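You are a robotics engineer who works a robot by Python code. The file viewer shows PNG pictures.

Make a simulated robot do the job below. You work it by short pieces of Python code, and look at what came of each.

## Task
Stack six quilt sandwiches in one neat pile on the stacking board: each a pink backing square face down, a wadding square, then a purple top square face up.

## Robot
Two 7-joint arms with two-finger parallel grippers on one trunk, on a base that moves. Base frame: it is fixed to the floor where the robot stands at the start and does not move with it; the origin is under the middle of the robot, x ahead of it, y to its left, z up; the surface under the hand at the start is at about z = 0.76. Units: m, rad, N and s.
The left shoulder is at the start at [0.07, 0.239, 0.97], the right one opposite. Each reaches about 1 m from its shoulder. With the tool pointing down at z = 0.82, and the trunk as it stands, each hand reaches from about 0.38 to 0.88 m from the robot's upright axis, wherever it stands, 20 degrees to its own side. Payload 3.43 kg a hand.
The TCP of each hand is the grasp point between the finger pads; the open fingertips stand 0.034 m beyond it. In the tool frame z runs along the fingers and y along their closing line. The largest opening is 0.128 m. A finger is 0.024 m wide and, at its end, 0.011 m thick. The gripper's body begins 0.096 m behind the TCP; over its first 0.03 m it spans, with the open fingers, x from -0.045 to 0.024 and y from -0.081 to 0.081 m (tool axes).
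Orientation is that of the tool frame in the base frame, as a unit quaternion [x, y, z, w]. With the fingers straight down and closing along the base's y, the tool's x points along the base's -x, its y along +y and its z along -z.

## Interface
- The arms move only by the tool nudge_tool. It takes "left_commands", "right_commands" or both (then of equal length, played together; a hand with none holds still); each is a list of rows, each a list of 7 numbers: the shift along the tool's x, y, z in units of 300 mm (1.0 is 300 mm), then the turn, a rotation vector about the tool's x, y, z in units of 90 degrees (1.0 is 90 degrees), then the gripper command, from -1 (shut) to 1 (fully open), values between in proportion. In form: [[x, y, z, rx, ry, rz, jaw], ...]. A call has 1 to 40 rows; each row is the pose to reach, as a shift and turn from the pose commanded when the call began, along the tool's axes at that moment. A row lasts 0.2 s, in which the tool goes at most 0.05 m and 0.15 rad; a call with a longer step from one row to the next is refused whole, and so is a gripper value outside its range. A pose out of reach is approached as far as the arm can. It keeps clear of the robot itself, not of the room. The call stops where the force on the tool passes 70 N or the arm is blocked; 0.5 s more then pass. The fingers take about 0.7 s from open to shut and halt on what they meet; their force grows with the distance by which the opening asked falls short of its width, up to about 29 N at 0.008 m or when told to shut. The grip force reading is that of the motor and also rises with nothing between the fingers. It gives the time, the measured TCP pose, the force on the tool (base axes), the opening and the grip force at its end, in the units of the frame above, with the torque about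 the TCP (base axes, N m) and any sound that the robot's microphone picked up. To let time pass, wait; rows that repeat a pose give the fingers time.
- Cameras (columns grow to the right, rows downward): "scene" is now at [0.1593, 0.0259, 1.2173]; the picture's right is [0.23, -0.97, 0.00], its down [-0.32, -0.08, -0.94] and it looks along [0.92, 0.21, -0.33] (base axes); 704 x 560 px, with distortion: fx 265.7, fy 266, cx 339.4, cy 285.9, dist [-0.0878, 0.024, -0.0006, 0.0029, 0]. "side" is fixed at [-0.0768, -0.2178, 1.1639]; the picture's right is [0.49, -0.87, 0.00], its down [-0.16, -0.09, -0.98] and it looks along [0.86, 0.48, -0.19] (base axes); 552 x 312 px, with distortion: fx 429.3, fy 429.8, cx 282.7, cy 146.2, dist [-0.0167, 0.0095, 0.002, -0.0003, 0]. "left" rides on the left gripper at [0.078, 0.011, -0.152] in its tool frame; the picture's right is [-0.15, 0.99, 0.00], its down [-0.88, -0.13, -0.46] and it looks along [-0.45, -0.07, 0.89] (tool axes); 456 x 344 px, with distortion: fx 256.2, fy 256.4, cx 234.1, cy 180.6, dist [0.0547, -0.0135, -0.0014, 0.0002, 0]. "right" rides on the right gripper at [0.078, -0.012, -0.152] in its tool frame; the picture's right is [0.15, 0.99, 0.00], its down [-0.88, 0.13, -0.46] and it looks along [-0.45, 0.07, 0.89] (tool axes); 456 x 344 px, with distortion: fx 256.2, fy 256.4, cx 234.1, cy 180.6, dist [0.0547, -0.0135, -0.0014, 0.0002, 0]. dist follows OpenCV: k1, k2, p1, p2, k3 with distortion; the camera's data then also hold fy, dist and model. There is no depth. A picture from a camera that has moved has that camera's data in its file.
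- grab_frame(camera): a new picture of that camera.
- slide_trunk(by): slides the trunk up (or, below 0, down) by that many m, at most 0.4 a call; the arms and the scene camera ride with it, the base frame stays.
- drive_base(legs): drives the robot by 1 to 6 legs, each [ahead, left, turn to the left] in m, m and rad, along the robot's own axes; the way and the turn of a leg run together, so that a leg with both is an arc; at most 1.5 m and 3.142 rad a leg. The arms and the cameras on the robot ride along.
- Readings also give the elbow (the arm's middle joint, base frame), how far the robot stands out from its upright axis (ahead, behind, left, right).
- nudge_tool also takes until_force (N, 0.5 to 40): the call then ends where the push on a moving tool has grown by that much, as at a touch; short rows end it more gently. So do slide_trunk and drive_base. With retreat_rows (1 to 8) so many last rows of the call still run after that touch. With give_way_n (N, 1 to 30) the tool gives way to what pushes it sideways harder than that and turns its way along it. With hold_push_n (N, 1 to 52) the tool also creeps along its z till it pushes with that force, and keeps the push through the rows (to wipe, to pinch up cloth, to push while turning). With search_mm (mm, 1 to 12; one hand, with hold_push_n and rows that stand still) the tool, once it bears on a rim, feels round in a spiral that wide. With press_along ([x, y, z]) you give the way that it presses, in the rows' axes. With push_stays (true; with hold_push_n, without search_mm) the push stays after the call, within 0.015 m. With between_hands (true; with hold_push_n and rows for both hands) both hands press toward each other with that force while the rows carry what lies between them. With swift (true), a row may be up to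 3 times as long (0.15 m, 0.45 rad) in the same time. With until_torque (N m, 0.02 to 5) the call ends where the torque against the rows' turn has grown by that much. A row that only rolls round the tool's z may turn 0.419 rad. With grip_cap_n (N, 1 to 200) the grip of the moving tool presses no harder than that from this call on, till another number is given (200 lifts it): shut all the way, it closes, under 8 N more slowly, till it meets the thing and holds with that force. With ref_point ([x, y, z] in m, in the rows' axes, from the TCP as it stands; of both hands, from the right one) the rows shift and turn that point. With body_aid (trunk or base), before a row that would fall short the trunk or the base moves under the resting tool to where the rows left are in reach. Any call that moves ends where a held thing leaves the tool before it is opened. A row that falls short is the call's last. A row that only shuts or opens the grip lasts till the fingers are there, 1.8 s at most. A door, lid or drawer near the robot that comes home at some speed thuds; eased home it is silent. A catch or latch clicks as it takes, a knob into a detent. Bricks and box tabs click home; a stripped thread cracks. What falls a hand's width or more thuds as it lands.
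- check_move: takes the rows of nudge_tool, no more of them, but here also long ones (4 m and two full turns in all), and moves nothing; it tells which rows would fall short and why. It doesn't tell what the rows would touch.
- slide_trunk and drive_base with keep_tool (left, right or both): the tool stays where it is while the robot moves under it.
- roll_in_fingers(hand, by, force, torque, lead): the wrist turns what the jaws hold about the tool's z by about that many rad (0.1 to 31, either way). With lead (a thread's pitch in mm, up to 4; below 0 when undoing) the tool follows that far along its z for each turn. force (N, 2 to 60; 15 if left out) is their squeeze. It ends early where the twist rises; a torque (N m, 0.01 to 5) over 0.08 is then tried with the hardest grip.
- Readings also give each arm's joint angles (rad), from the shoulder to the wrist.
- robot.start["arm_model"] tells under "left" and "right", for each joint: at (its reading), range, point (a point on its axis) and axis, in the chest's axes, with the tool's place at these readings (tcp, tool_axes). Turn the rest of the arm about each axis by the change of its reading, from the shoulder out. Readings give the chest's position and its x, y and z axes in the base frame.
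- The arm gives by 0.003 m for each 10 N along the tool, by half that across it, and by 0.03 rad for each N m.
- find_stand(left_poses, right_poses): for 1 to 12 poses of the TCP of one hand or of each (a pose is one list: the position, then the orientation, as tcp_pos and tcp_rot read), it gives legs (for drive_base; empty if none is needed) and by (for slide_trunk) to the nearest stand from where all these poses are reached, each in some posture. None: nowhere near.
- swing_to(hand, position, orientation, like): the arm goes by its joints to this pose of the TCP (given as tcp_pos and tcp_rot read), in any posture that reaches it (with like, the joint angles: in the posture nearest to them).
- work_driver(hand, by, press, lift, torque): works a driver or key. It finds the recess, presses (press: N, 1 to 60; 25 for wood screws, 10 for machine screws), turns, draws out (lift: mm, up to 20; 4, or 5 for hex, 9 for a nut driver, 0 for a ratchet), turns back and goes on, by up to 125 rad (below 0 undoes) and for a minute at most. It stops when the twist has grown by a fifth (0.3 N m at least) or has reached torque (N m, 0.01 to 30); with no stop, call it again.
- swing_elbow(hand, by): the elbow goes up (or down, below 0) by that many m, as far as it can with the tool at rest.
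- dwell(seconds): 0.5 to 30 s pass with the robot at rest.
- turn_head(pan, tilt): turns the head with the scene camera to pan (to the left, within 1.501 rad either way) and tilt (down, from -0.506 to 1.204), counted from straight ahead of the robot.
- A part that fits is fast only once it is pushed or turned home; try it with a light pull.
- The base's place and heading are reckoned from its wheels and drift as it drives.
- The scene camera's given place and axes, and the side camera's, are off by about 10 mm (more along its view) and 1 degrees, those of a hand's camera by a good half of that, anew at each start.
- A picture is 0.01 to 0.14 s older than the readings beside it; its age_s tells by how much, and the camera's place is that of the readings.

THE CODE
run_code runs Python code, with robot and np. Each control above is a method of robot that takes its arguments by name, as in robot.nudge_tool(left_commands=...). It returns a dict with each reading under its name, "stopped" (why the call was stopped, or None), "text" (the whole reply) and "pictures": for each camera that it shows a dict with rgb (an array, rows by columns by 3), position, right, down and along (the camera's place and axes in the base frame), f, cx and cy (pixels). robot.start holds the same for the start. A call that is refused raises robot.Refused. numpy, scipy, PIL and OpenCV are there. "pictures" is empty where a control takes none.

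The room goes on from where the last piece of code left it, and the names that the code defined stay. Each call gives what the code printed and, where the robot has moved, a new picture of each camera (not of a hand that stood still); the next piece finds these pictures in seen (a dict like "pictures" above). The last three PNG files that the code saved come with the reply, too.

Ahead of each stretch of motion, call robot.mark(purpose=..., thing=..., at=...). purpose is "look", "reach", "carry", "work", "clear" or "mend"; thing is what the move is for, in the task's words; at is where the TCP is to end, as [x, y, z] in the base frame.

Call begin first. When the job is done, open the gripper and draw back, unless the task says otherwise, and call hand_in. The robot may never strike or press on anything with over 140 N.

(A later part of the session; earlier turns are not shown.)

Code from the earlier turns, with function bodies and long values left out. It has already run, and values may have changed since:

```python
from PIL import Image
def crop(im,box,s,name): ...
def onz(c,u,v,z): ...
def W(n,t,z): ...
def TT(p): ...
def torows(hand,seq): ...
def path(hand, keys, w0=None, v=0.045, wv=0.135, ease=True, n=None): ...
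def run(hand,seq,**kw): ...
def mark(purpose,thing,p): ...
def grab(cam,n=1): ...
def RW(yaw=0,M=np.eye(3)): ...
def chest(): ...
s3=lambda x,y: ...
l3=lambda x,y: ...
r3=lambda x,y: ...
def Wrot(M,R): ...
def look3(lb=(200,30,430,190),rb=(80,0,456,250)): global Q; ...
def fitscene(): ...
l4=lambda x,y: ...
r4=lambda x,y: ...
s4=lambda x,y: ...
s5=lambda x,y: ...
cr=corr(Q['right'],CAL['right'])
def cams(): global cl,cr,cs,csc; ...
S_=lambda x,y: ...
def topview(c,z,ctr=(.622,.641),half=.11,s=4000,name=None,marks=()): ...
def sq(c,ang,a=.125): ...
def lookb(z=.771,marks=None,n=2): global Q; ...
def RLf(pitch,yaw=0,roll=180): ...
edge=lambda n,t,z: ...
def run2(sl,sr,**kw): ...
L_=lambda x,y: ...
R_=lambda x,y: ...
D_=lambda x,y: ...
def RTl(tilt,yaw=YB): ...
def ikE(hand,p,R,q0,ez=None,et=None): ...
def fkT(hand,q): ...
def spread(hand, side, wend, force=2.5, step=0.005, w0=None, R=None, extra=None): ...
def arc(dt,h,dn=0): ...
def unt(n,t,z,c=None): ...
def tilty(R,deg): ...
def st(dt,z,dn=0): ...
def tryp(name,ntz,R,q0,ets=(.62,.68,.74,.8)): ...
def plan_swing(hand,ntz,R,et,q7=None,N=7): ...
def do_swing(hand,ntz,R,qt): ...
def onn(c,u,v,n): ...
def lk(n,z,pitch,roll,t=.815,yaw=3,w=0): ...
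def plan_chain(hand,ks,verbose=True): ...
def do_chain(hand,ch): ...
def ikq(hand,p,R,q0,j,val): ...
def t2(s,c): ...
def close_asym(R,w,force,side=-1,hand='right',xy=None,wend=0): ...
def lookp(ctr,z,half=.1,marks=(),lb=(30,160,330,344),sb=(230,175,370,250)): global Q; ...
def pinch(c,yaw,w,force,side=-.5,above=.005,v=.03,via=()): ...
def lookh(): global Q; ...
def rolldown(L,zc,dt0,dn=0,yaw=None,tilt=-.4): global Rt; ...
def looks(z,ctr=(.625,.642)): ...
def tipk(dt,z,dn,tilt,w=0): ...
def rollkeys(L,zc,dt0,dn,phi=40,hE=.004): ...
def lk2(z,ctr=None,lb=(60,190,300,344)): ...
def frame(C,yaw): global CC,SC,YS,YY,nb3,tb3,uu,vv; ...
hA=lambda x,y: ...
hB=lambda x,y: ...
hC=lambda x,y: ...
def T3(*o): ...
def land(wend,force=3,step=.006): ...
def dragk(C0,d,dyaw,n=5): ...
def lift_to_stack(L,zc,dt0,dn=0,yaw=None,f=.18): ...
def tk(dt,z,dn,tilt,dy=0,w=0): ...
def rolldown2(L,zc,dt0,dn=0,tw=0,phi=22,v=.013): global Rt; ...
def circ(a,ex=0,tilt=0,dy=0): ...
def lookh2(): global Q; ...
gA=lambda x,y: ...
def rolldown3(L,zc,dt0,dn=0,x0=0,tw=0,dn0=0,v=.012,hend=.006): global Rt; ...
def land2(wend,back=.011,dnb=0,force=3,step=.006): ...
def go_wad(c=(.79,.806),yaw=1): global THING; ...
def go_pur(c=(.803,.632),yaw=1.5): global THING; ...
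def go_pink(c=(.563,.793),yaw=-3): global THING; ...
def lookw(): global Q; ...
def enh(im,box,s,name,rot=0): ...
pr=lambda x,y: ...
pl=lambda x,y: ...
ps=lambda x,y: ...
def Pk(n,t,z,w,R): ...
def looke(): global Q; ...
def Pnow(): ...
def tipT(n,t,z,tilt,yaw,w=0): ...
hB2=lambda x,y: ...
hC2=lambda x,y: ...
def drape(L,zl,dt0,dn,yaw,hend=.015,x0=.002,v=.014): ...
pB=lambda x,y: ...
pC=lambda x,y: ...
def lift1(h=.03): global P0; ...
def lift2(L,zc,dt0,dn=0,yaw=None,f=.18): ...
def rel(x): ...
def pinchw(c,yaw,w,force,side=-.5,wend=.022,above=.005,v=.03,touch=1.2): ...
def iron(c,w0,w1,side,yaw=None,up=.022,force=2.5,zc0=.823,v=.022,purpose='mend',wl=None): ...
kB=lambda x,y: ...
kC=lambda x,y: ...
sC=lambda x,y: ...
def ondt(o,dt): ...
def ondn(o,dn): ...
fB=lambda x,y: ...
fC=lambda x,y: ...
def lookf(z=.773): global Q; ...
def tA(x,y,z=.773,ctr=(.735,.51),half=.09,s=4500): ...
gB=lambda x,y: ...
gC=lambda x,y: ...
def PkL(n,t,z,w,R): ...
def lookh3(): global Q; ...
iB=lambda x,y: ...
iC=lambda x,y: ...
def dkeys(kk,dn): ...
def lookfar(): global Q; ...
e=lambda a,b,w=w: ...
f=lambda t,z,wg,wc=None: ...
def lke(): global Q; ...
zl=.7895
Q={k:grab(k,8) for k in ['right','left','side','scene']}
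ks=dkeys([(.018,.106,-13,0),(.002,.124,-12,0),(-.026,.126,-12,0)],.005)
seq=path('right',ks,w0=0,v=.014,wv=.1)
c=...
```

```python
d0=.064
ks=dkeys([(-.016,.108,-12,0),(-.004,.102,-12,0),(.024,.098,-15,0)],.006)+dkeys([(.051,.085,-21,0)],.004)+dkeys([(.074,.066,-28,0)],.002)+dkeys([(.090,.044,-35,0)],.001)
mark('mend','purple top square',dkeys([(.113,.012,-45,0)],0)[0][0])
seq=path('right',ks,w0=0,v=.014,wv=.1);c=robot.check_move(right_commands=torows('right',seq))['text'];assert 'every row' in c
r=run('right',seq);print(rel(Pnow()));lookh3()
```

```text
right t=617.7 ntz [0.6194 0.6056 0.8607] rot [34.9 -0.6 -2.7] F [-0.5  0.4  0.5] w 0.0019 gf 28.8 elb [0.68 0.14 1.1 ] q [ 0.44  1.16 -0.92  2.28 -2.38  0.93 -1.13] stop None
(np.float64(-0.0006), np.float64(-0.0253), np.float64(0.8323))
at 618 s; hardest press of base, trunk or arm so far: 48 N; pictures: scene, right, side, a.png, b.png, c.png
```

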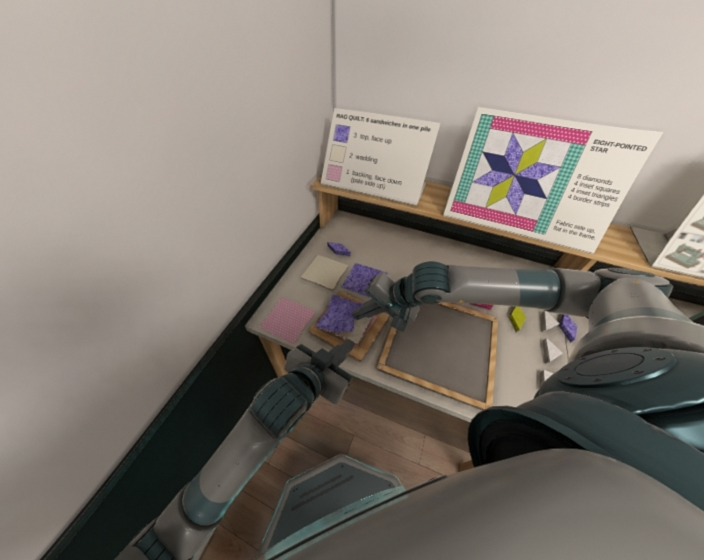

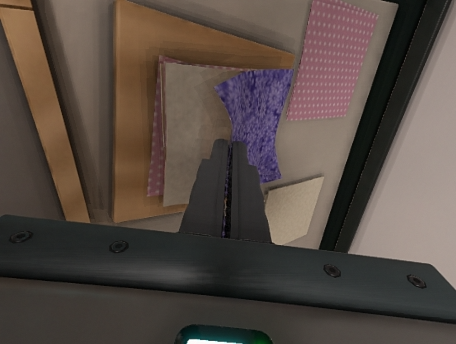

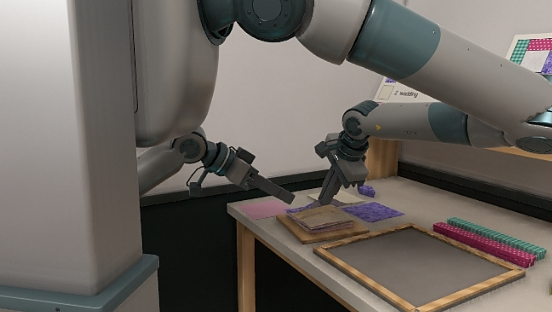

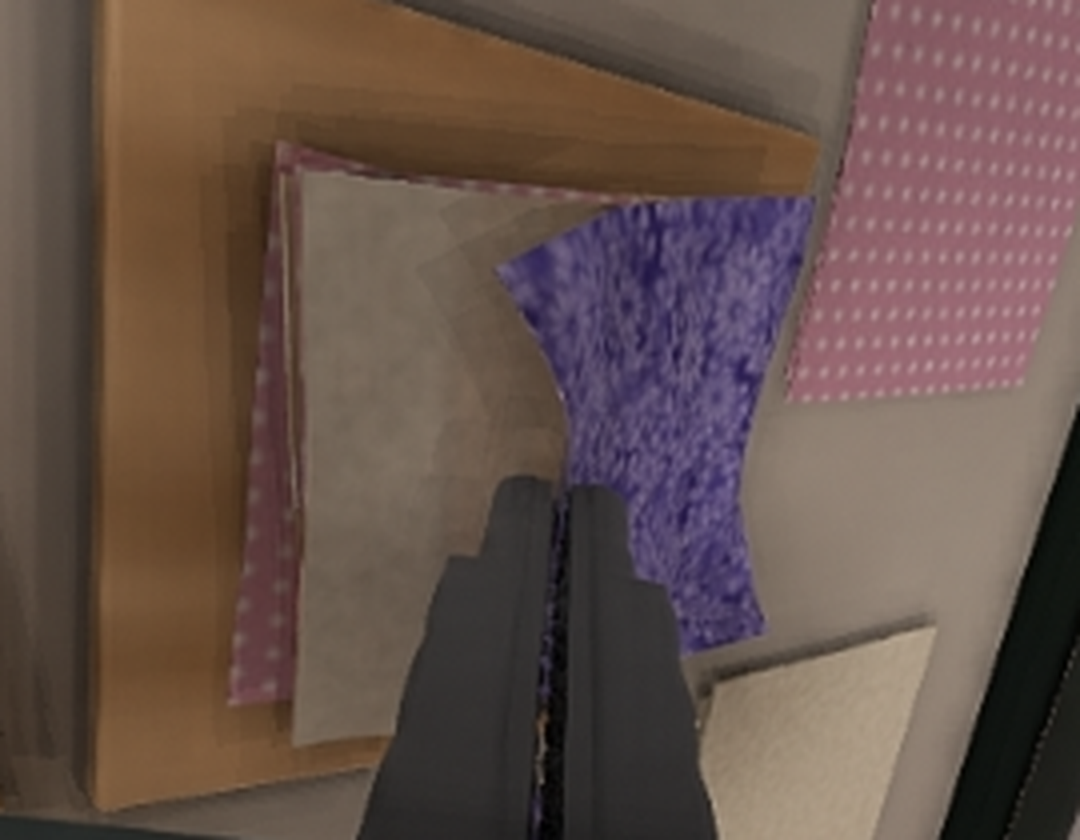

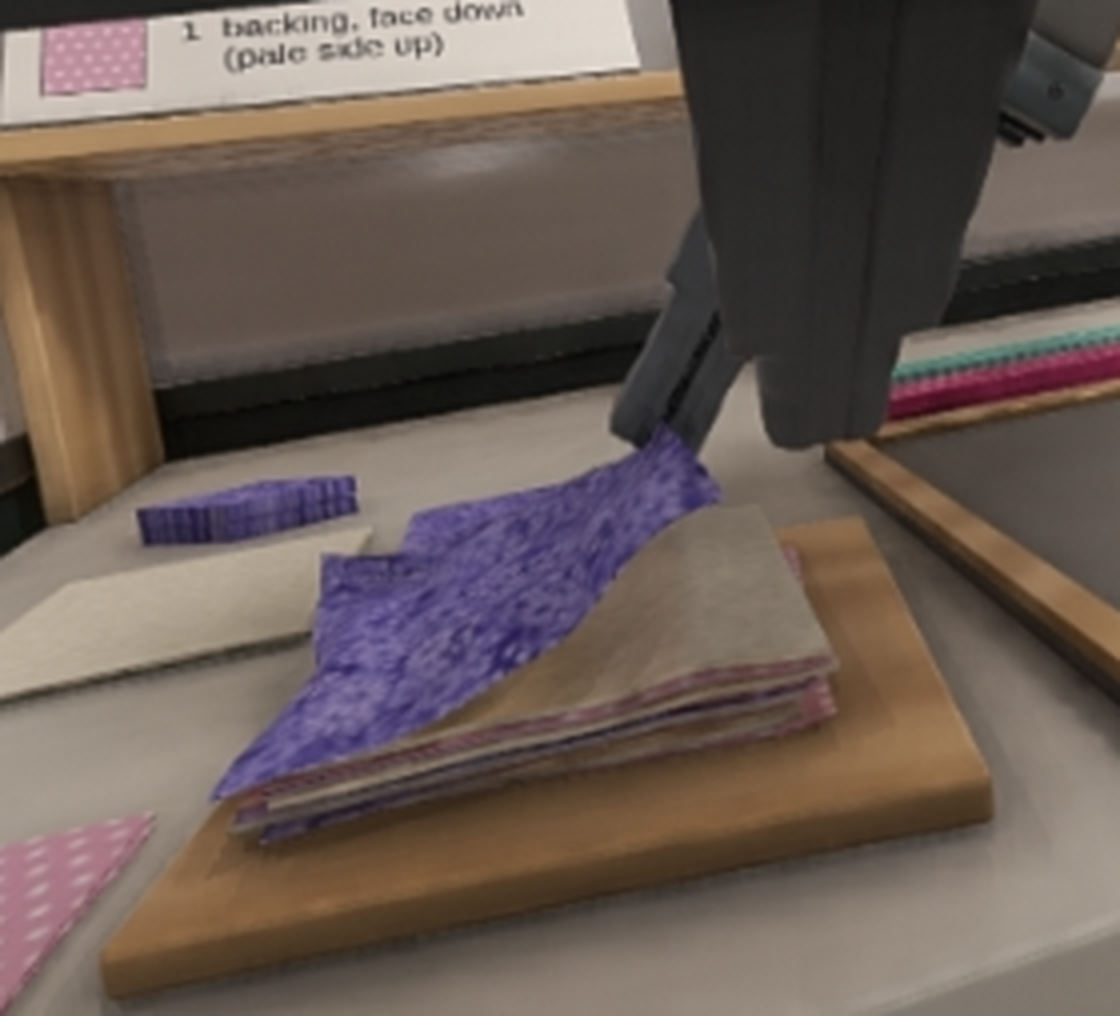

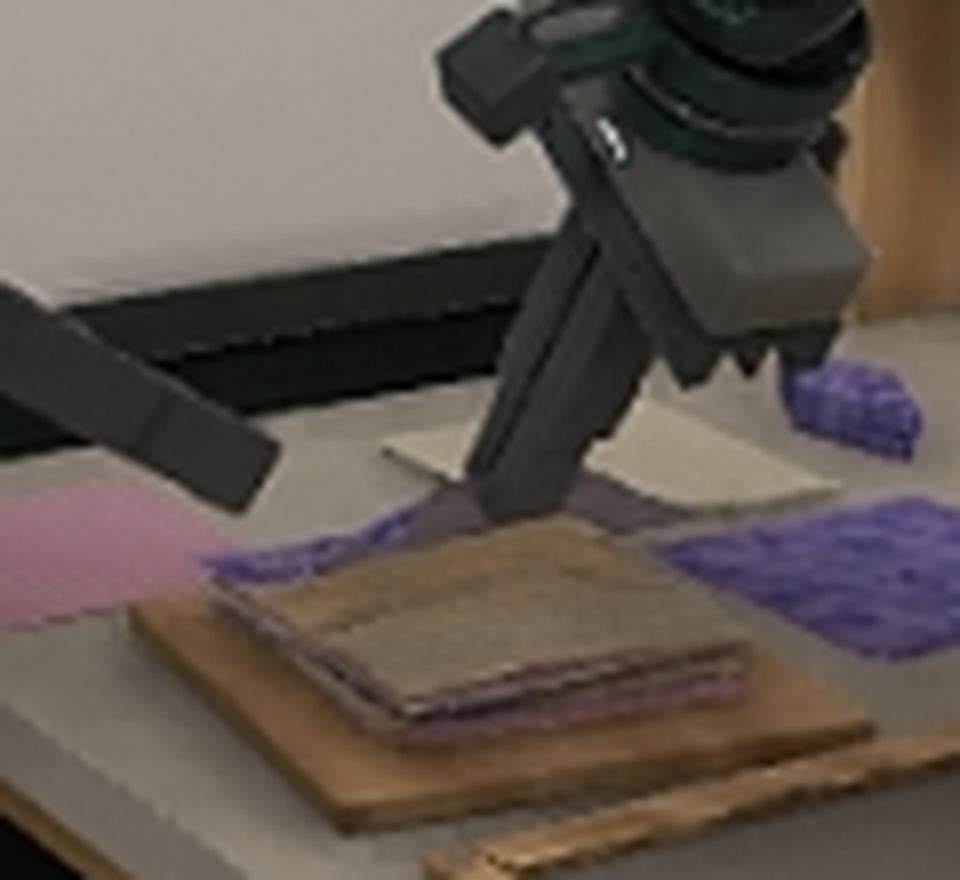

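```python
print('NL',rel(T3(hA(812,197),iB(213,797),iC(200,558))))
print('FL',rel(T3(hA(765,633),iB(323,555))))
print('mid',rel(T3(hA(742,480),iB(315,668))))
print('NR',rel(T3(hA(497,268),iB(720,497))))
```

```text
[0.562  0.7228 0.7903] [0.0009, 0.0009, 0.0016]
NL (np.float64(-0.0634), np.float64(0.0704), np.float64(0.7903))
[0.6763 0.7252 0.8036] [0.0022, 0.0022]
FL (np.float64(0.0507), np.float64(0.0782), np.float64(0.8036))
[0.6351 0.722  0.7847] [0.0005, 0.0005]
mid (np.float64(0.0096), np.float64(0.0731), np.float64(0.7847))
[0.5694 0.6099 0.828 ] [0.0006, 0.0006]
NR (np.float64(-0.0507), np.float64(-0.042), np.float64(0.828))
at 618 s; hardest press of base, trunk or arm so far: 48 N; pictures: none, as the robot has not moved
```

```python
ks=dkeys([(.103,.028,-41,-2.5),(.1115,.015,-45,-4)],0)
seq=path('right',ks,w0=0,v=.008,wv=.07);c=robot.check_move(right_commands=torows('right',seq))['text'];assert 'every row' in c
r=run('right',seq);print(rel(Pnow()))
def lk3(z=.791):
    global Q
    Q={k:grab(k,4) for k in ['right','left','side']};cams()
    topview(cr,z,ctr=(.623,.654),half=.09,s=5000,name='a.png',marks=[sq((.6235,.651),YY,.123)])
    Image.fromarray(Q['left']['rgb']).rotate(180).crop((20,90,300,344)).resize((1120,1016),Image.LANCZOS).save('b.png');crop(Q['side']['rgb'],(260,140,380,250),8,'c.png')
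lk3()
```

```text
right t=619.6 ntz [0.6168 0.5789 0.8297] rot [44.9 -2.5 -6.3] F [-0.2 -0.  -0.1] w 0.0019 gf 29.1 elb [0.66 0.1  1.1 ] q [ 0.14  1.21 -0.83  2.26 -2.75  0.64 -0.92] stop None
(np.float64(-0.0004), np.float64(-0.0475), np.float64(0.805))
at 620 s; hardest press of base, trunk or arm so far: 48 N; pictures: scene, right, side, a.png, b.png, c.png
```

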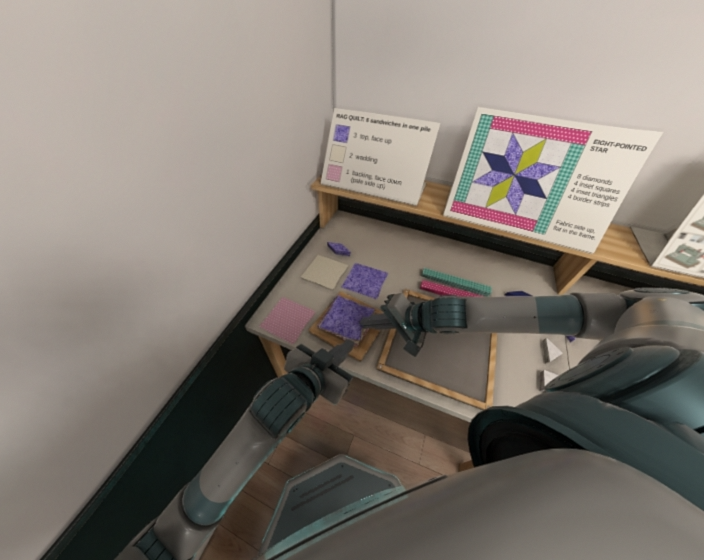

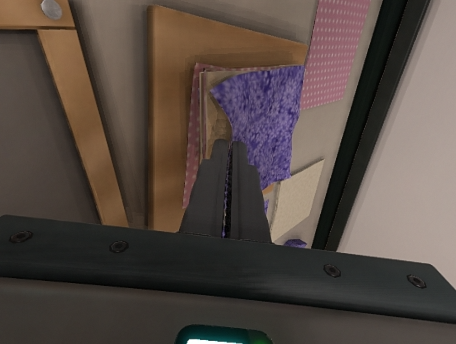

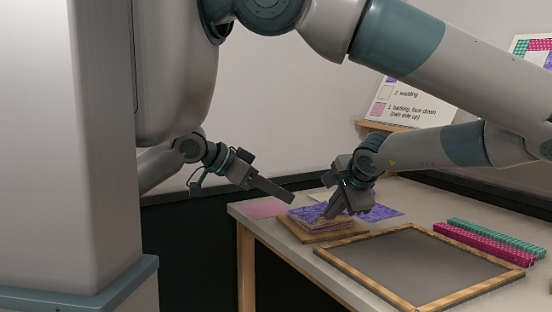

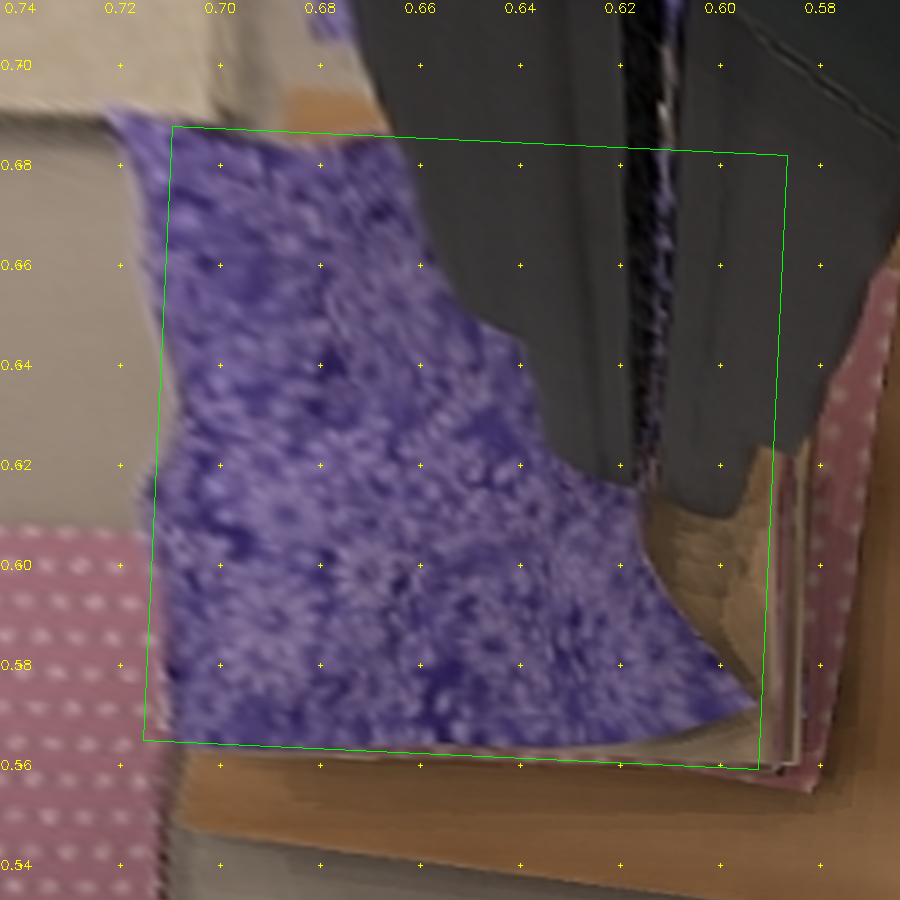

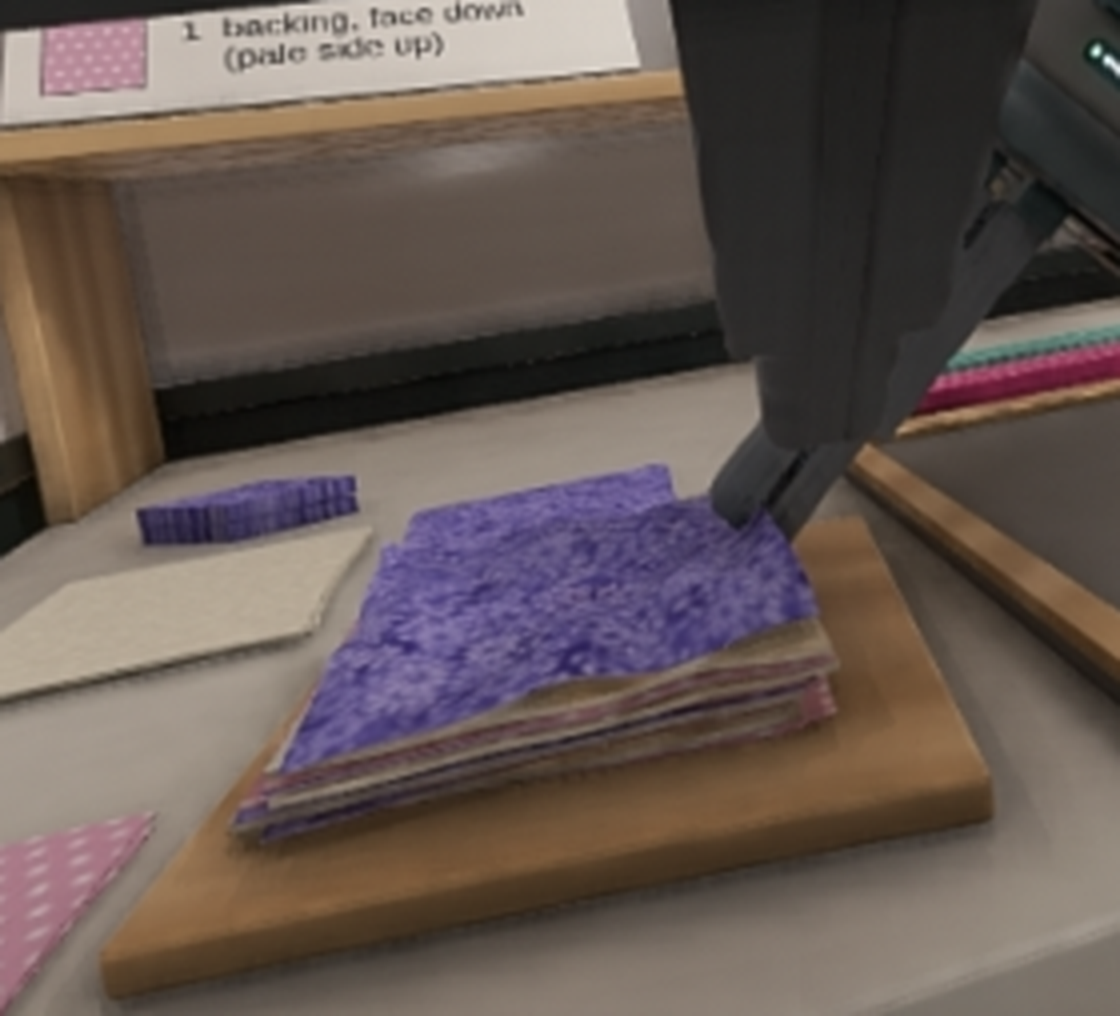

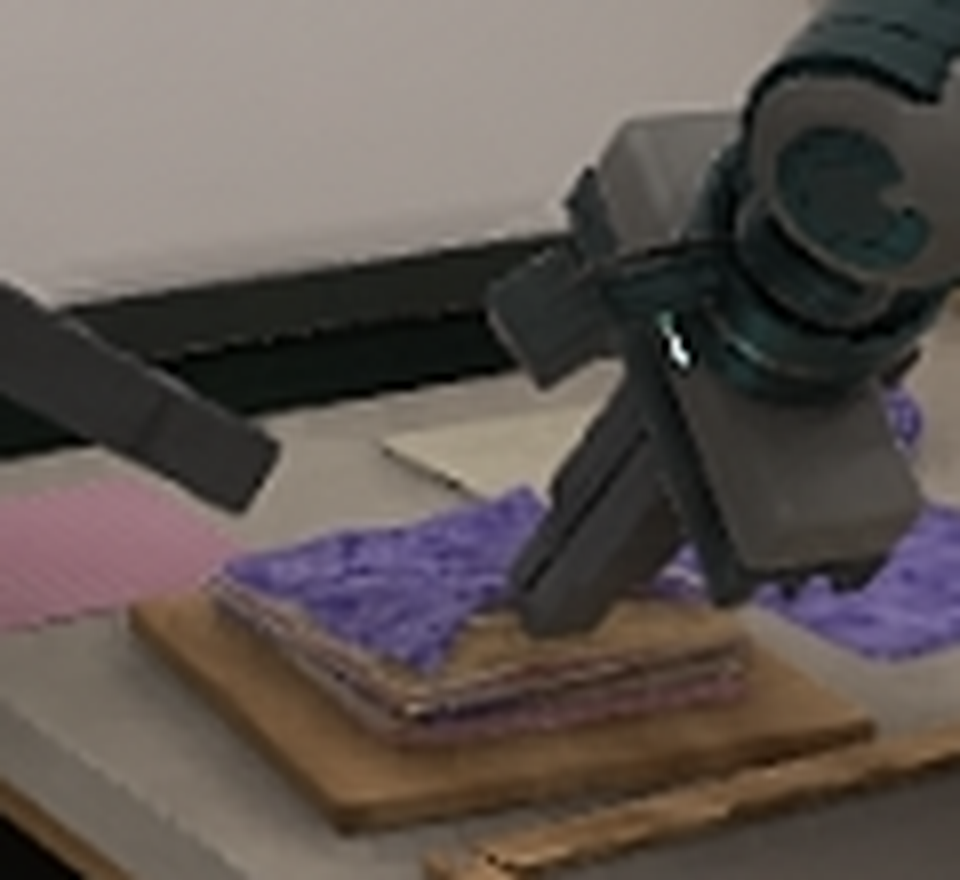

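```python
Re=RTl(-45,YY-4)
def g(dt,h,wg,wc=None,dn_=0,R=None):
    q=CC+vv*dt+uu*dn_;R=Re if R is None else R;return (Pk(q[0],q[1],zl+h,wg,R)[0],R,wg if wc is None else wc)
mark('clear','purple top square',g(-.072,.014,.014)[0])
r=run('right',[g(-.0485,.014,.004,.006),g(-.049,.013,.010,.012),g(-.053,.0125,.012),g(-.061,.012,.013),g(-.070,.013,.014)])
THING='pink backing square';mark('reach',THING,W(.56,.795,.796))
ks=[g(-.076,.030,.018,R=RTl(-38,YY-3)),(W(.615,.615,.875),RTl(-15,-3),.03),(W(.607,.665,.882),RW(-3),.038)]
seq=path('right',ks,v=.035);c=robot.check_move(right_commands=torows('right',seq))['text'];assert 'every row' in c
r=run('right',seq);lk3()
```

```text
right t=621.3 ntz [0.6161 0.56   0.83  ] rot [45.1 -2.5 -6.5] F [ 0.2  0.1 -0.1] w 0.0142 gf 0.0 elb [0.65 0.08 1.11] q [ 0.05  1.25 -0.76  2.27 -2.77  0.6  -0.9 ] stop None
right t=623.5 ntz [0.6072 0.6656 0.8831] rot [-0.4 -0.2 -3.2] F [-0.4  1.   0.4] w 0.0382 gf 0.1 elb [0.7  0.35 1.07] q [ 0.89  0.74 -1.06  2.   -2.02  1.78 -1.13] stop None
at 624 s; hardest press of base, trunk or arm so far: 48 N; pictures: scene, right, side, a.png, b.png, c.png
```

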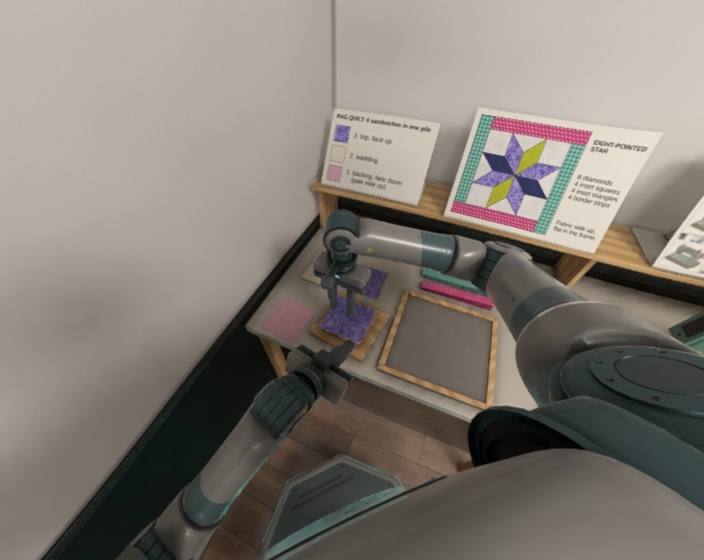

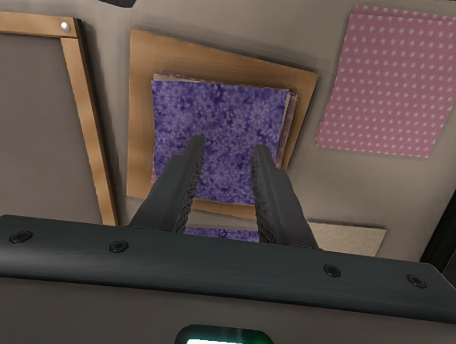

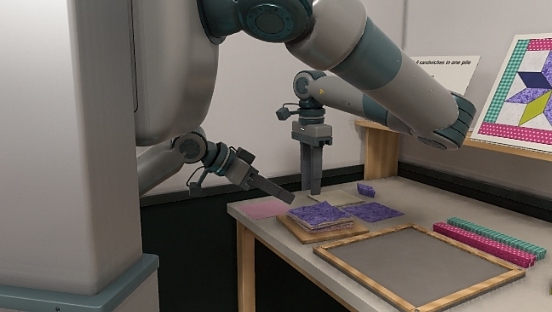

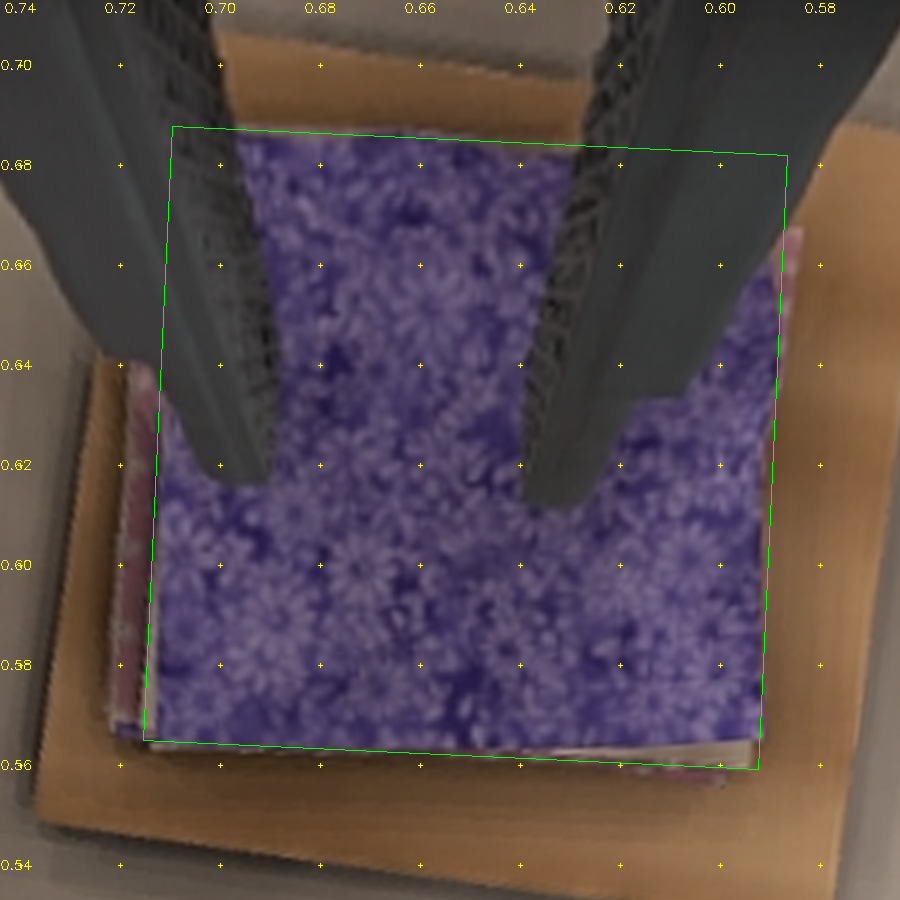

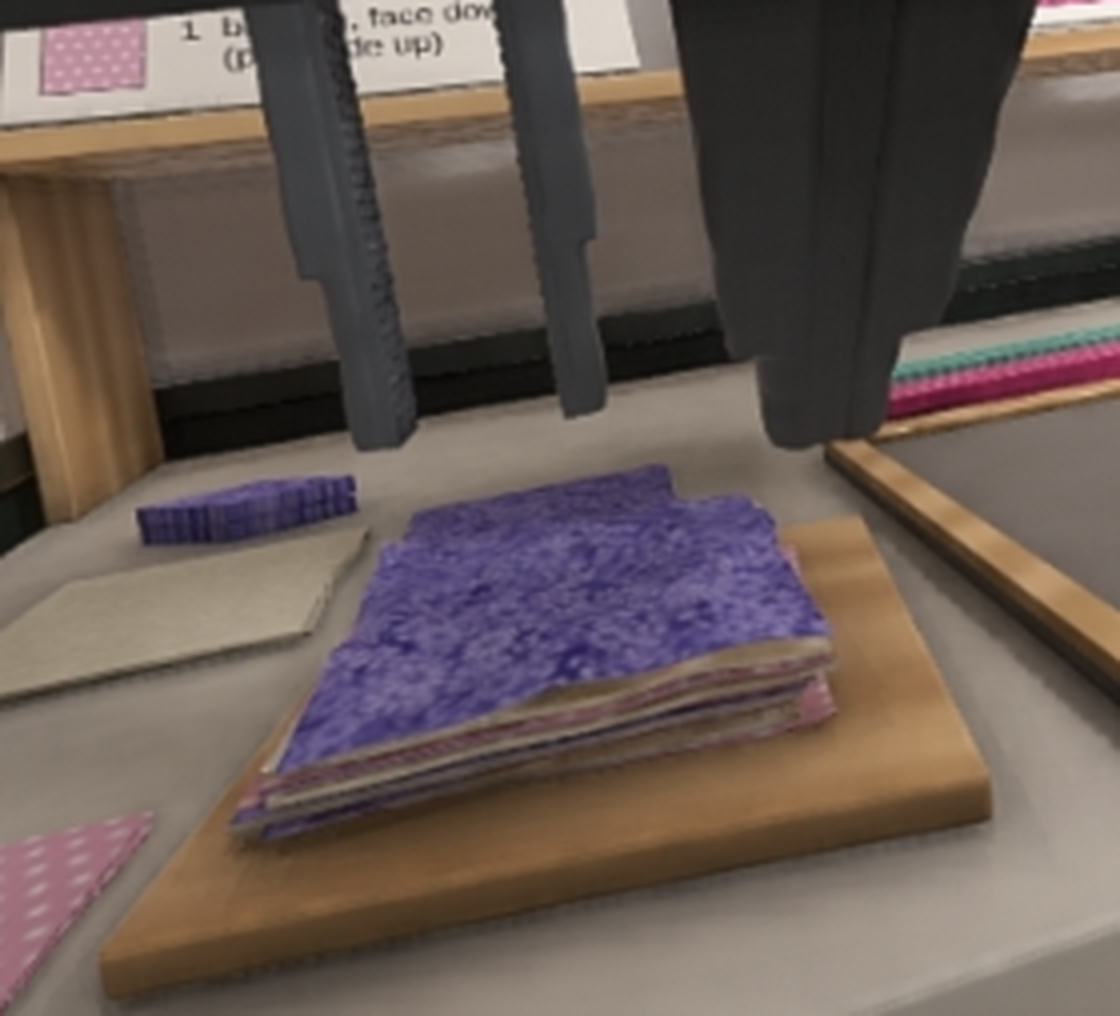

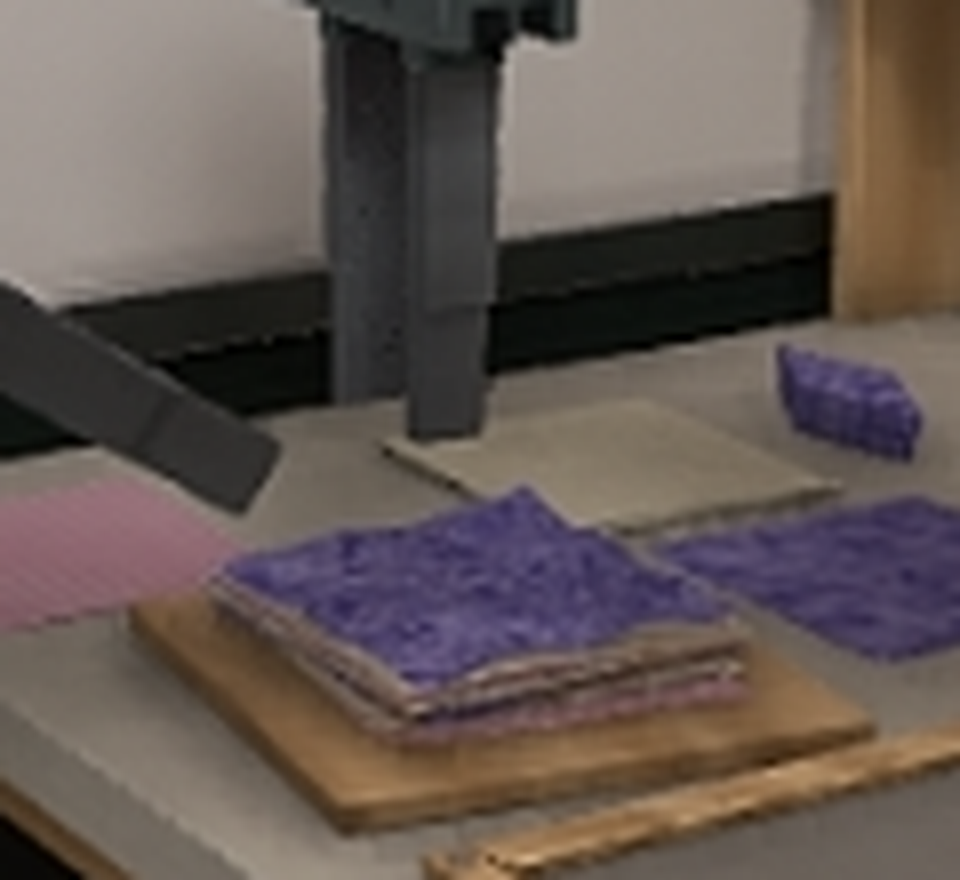

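```python
frame((.6235,.652),-2.7)
r=run('right',path('right',[(W(.585,.74,.872),RW(-3),.042),(W(.56,.795,.842),RW(-2),.042)],v=.038))
lookp((.56,.82),.763,lb=(0,170,300,344))
```

```text
right t=625.2 ntz [0.5612 0.7948 0.8417] rot [ 0.3  0.1 -1.8] F [ 0.1 -0.6  1.2] w 0.0418 gf 0.1 elb [0.66 0.47 1.04] q [ 0.95  0.44 -1.16  1.67 -2.12  1.72 -1.16] stop None
at 625 s; hardest press of base, trunk or arm so far: 48 N; pictures: scene, right, side, a.png, b.png, c.png
```

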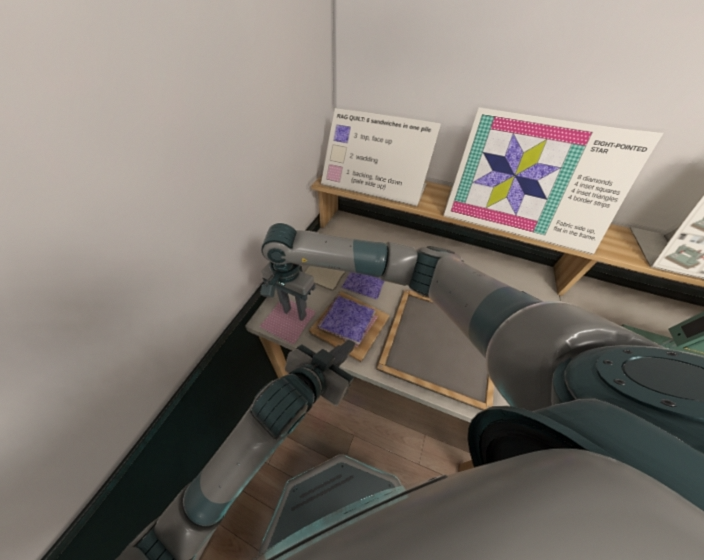

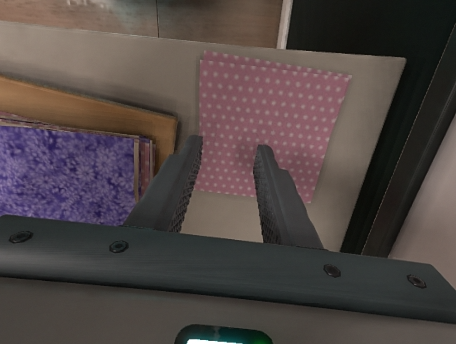

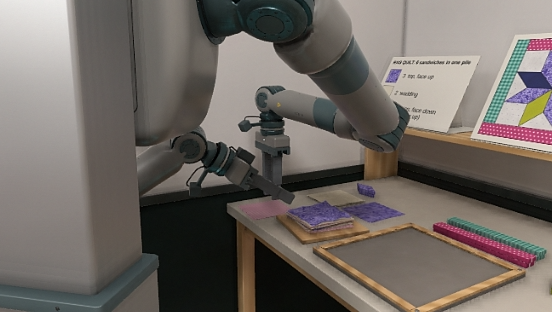

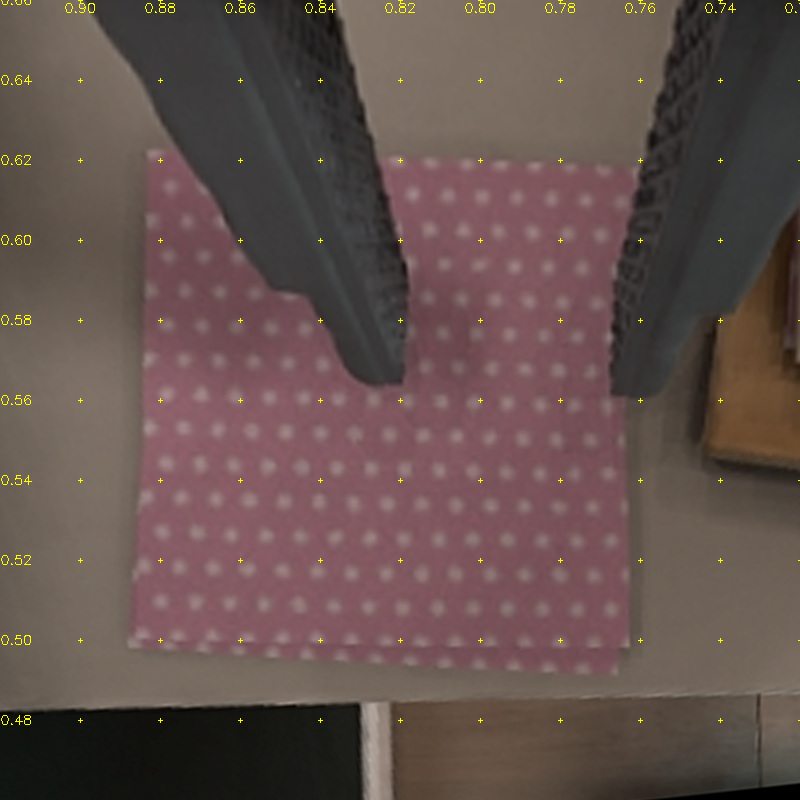

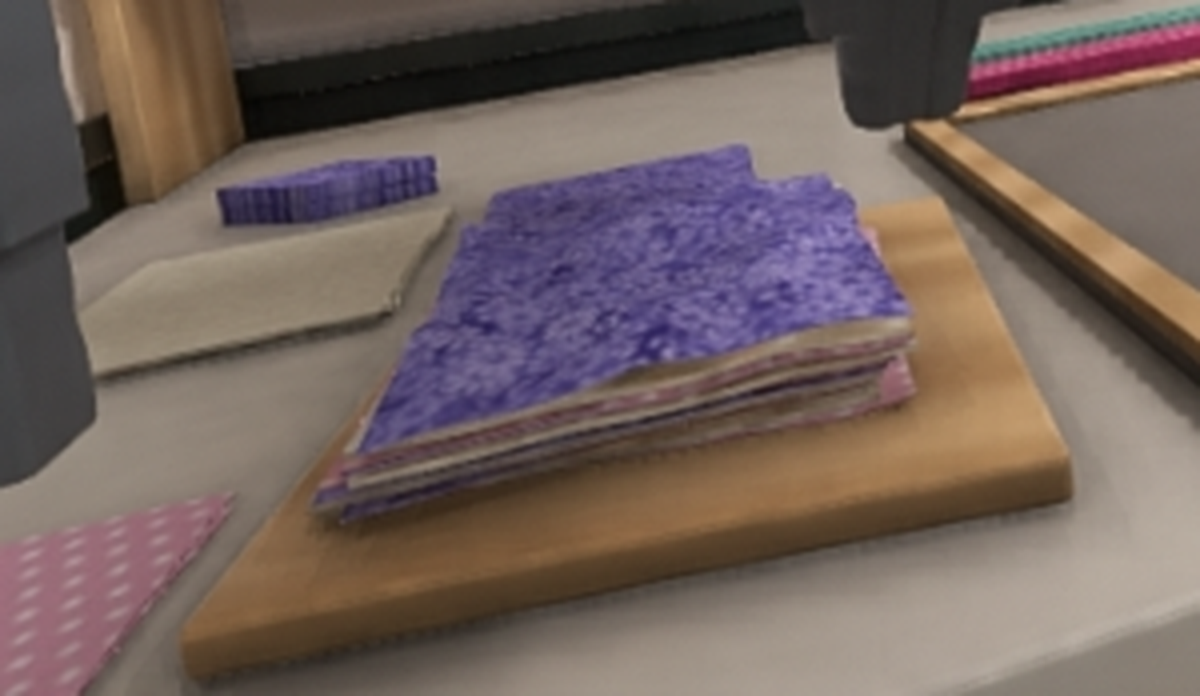

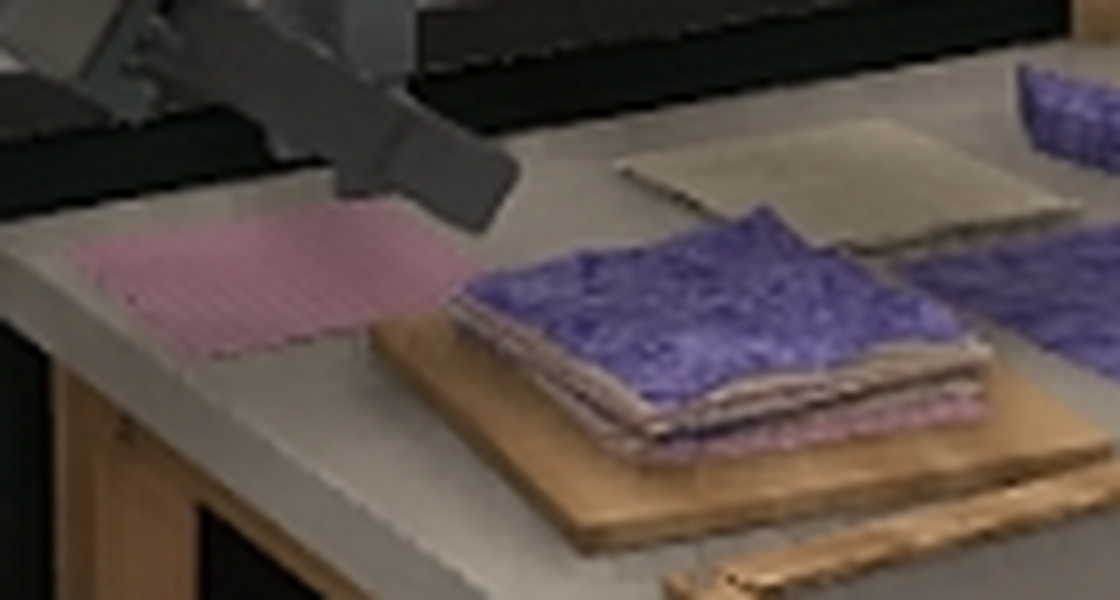

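```python
L=.074;zc=.826;dt0=.0615-.006;dn=0
mark('reach',THING,W(.559,.797,.796))
r=pinch((.559,.797,.796),-1.3,.042,2.6)
r=lift1(.03)
lookp((.56,.82),.763,lb=(0,170,300,344))
```

```text
right t=626.5 ntz [0.5601 0.7966 0.8006] rot [-0.2 -0.2 -1.5] F [ 0.1 -0.1  0.1] w 0.0418 gf 0.0 elb [0.64 0.47 1.03] q [ 0.92  0.42 -1.19  1.6  -2.17  1.66 -1.2 ] stop None
right t=627.6 ntz [0.558  0.7983 0.7954] rot [-0.2 -0.2 -1.5] F [-0.2 -0.5  1.3] w 0.0418 gf 0.0 elb [0.64 0.47 1.03] q [ 0.92  0.41 -1.2   1.59 -2.17  1.64 -1.2 ] stop stopped in row 1 (right hand): the force on the tool changed by as much as was asked; the commanded pose now lies on the row's line, as far along as the tool got
right t=630.2 ntz [0.5587 0.805  0.7956] rot [ 0.   0.3 -1.5] F [-0.9 -2.   2.6] w 0.0023 gf 28.9 elb [0.64 0.48 1.03] q [ 0.92  0.4  -1.2   1.56 -2.16  1.63 -1.22] stop None
right t=631.3 ntz [0.5594 0.8096 0.8247] rot [ 0.   0.3 -1.5] F [-0.4 -0.3 -0.2] w 0.0023 gf 28.6 elb [0.65 0.48 1.05] q [ 0.96  0.4  -1.18  1.59 -2.13  1.68 -1.19] stop None
at 631 s; hardest press of base, trunk or arm so far: 48 N; pictures: scene, right, side, a.png, b.png, c.png
```

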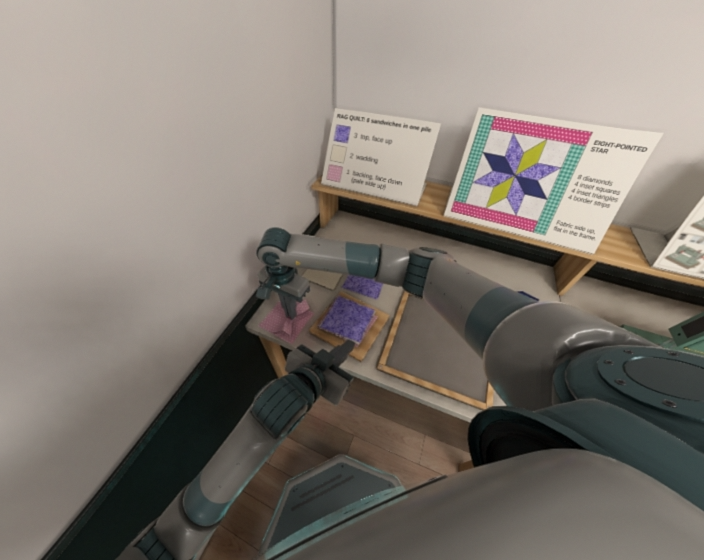

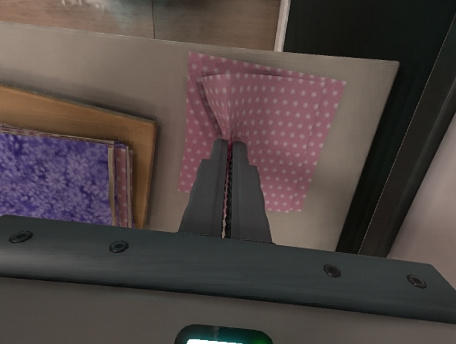

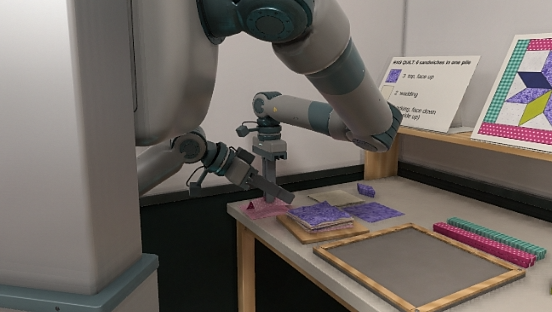

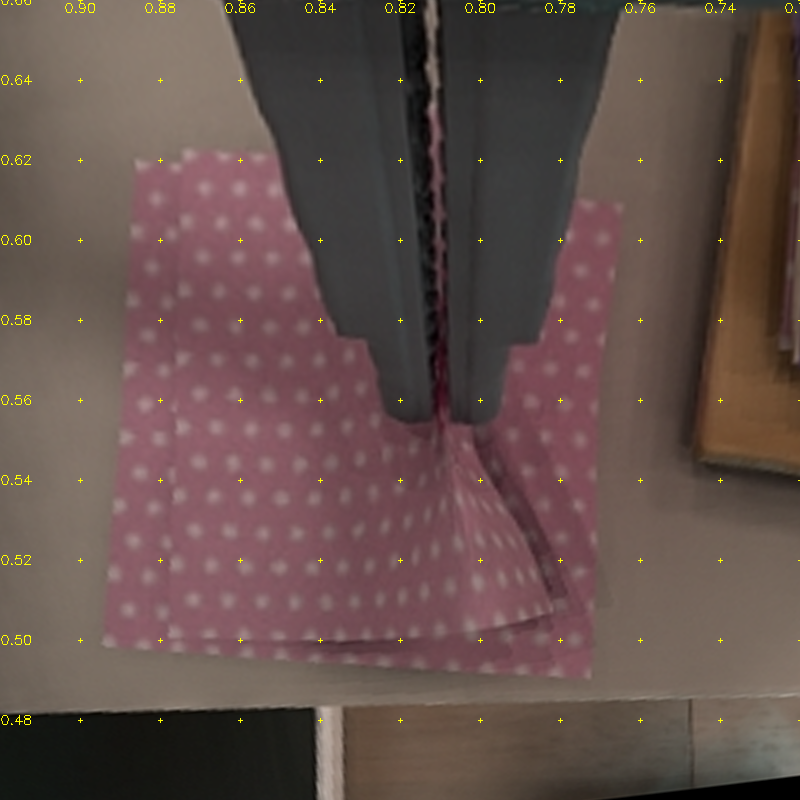

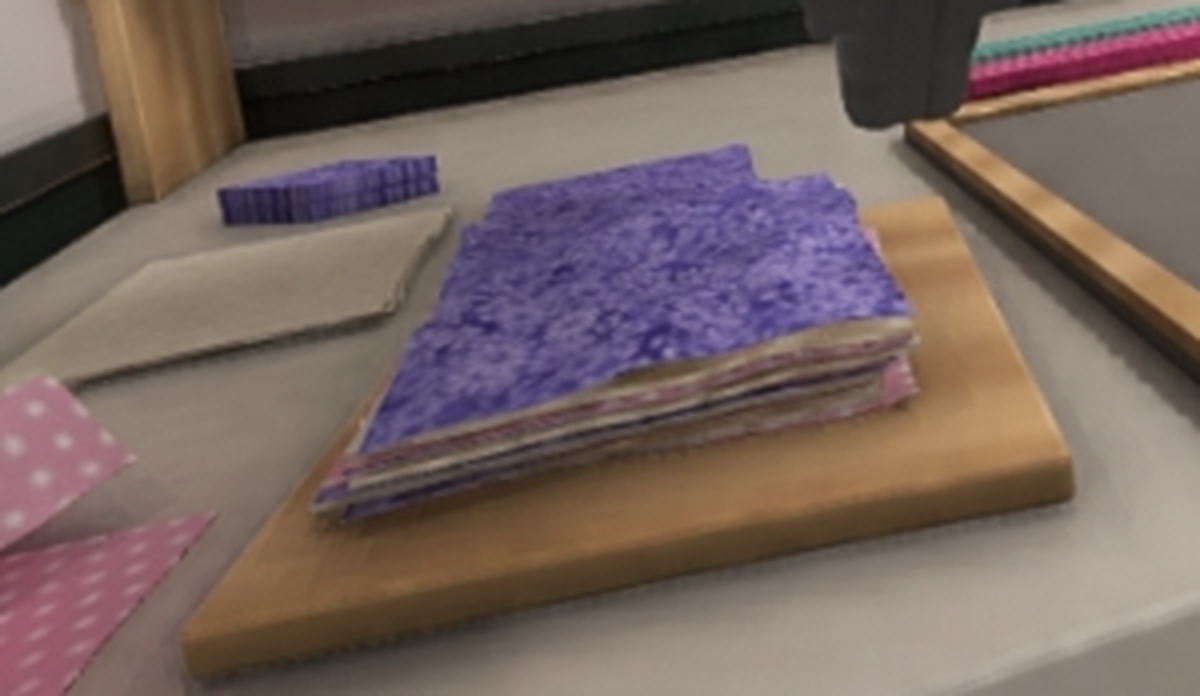

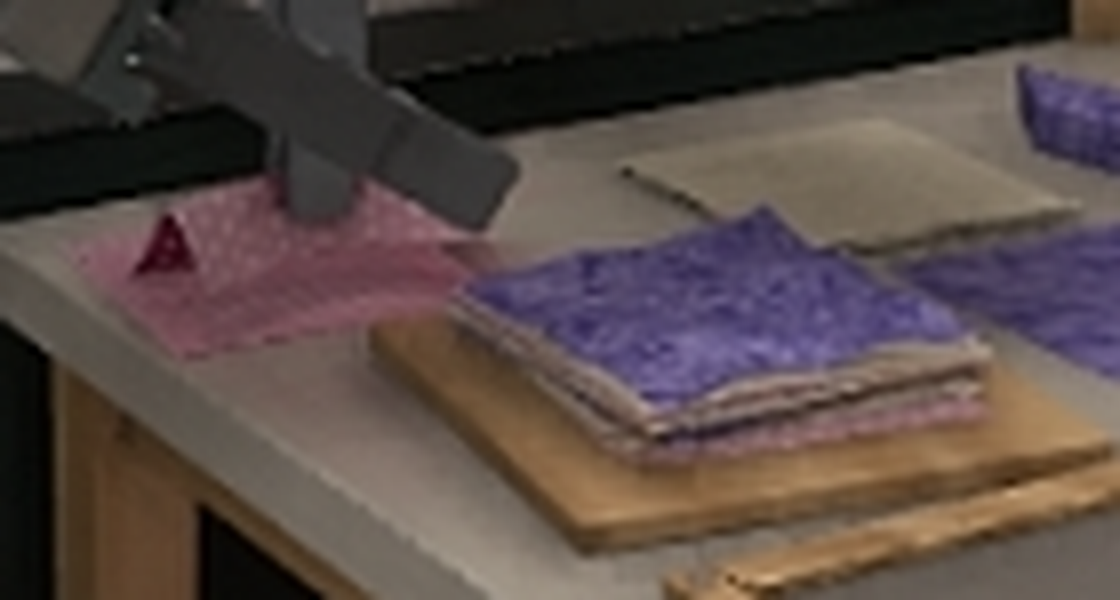

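```python
r=lift2(L,zc,.070,0,YY);lookh()
```

```text
right t=633.6 ntz [0.6272 0.723  0.9144] rot [ 0.2 -0.3 -2.3] F [ 0.1 -0.   0.3] w 0.0023 gf 28.9 elb [0.72 0.4  1.12] q [ 1.1   0.68 -1.21  1.84 -1.92  1.71 -1.16] stop None
at 634 s; hardest press of base, trunk or arm so far: 48 N; pictures: scene, right, side, a.png, b.png, c.png
```

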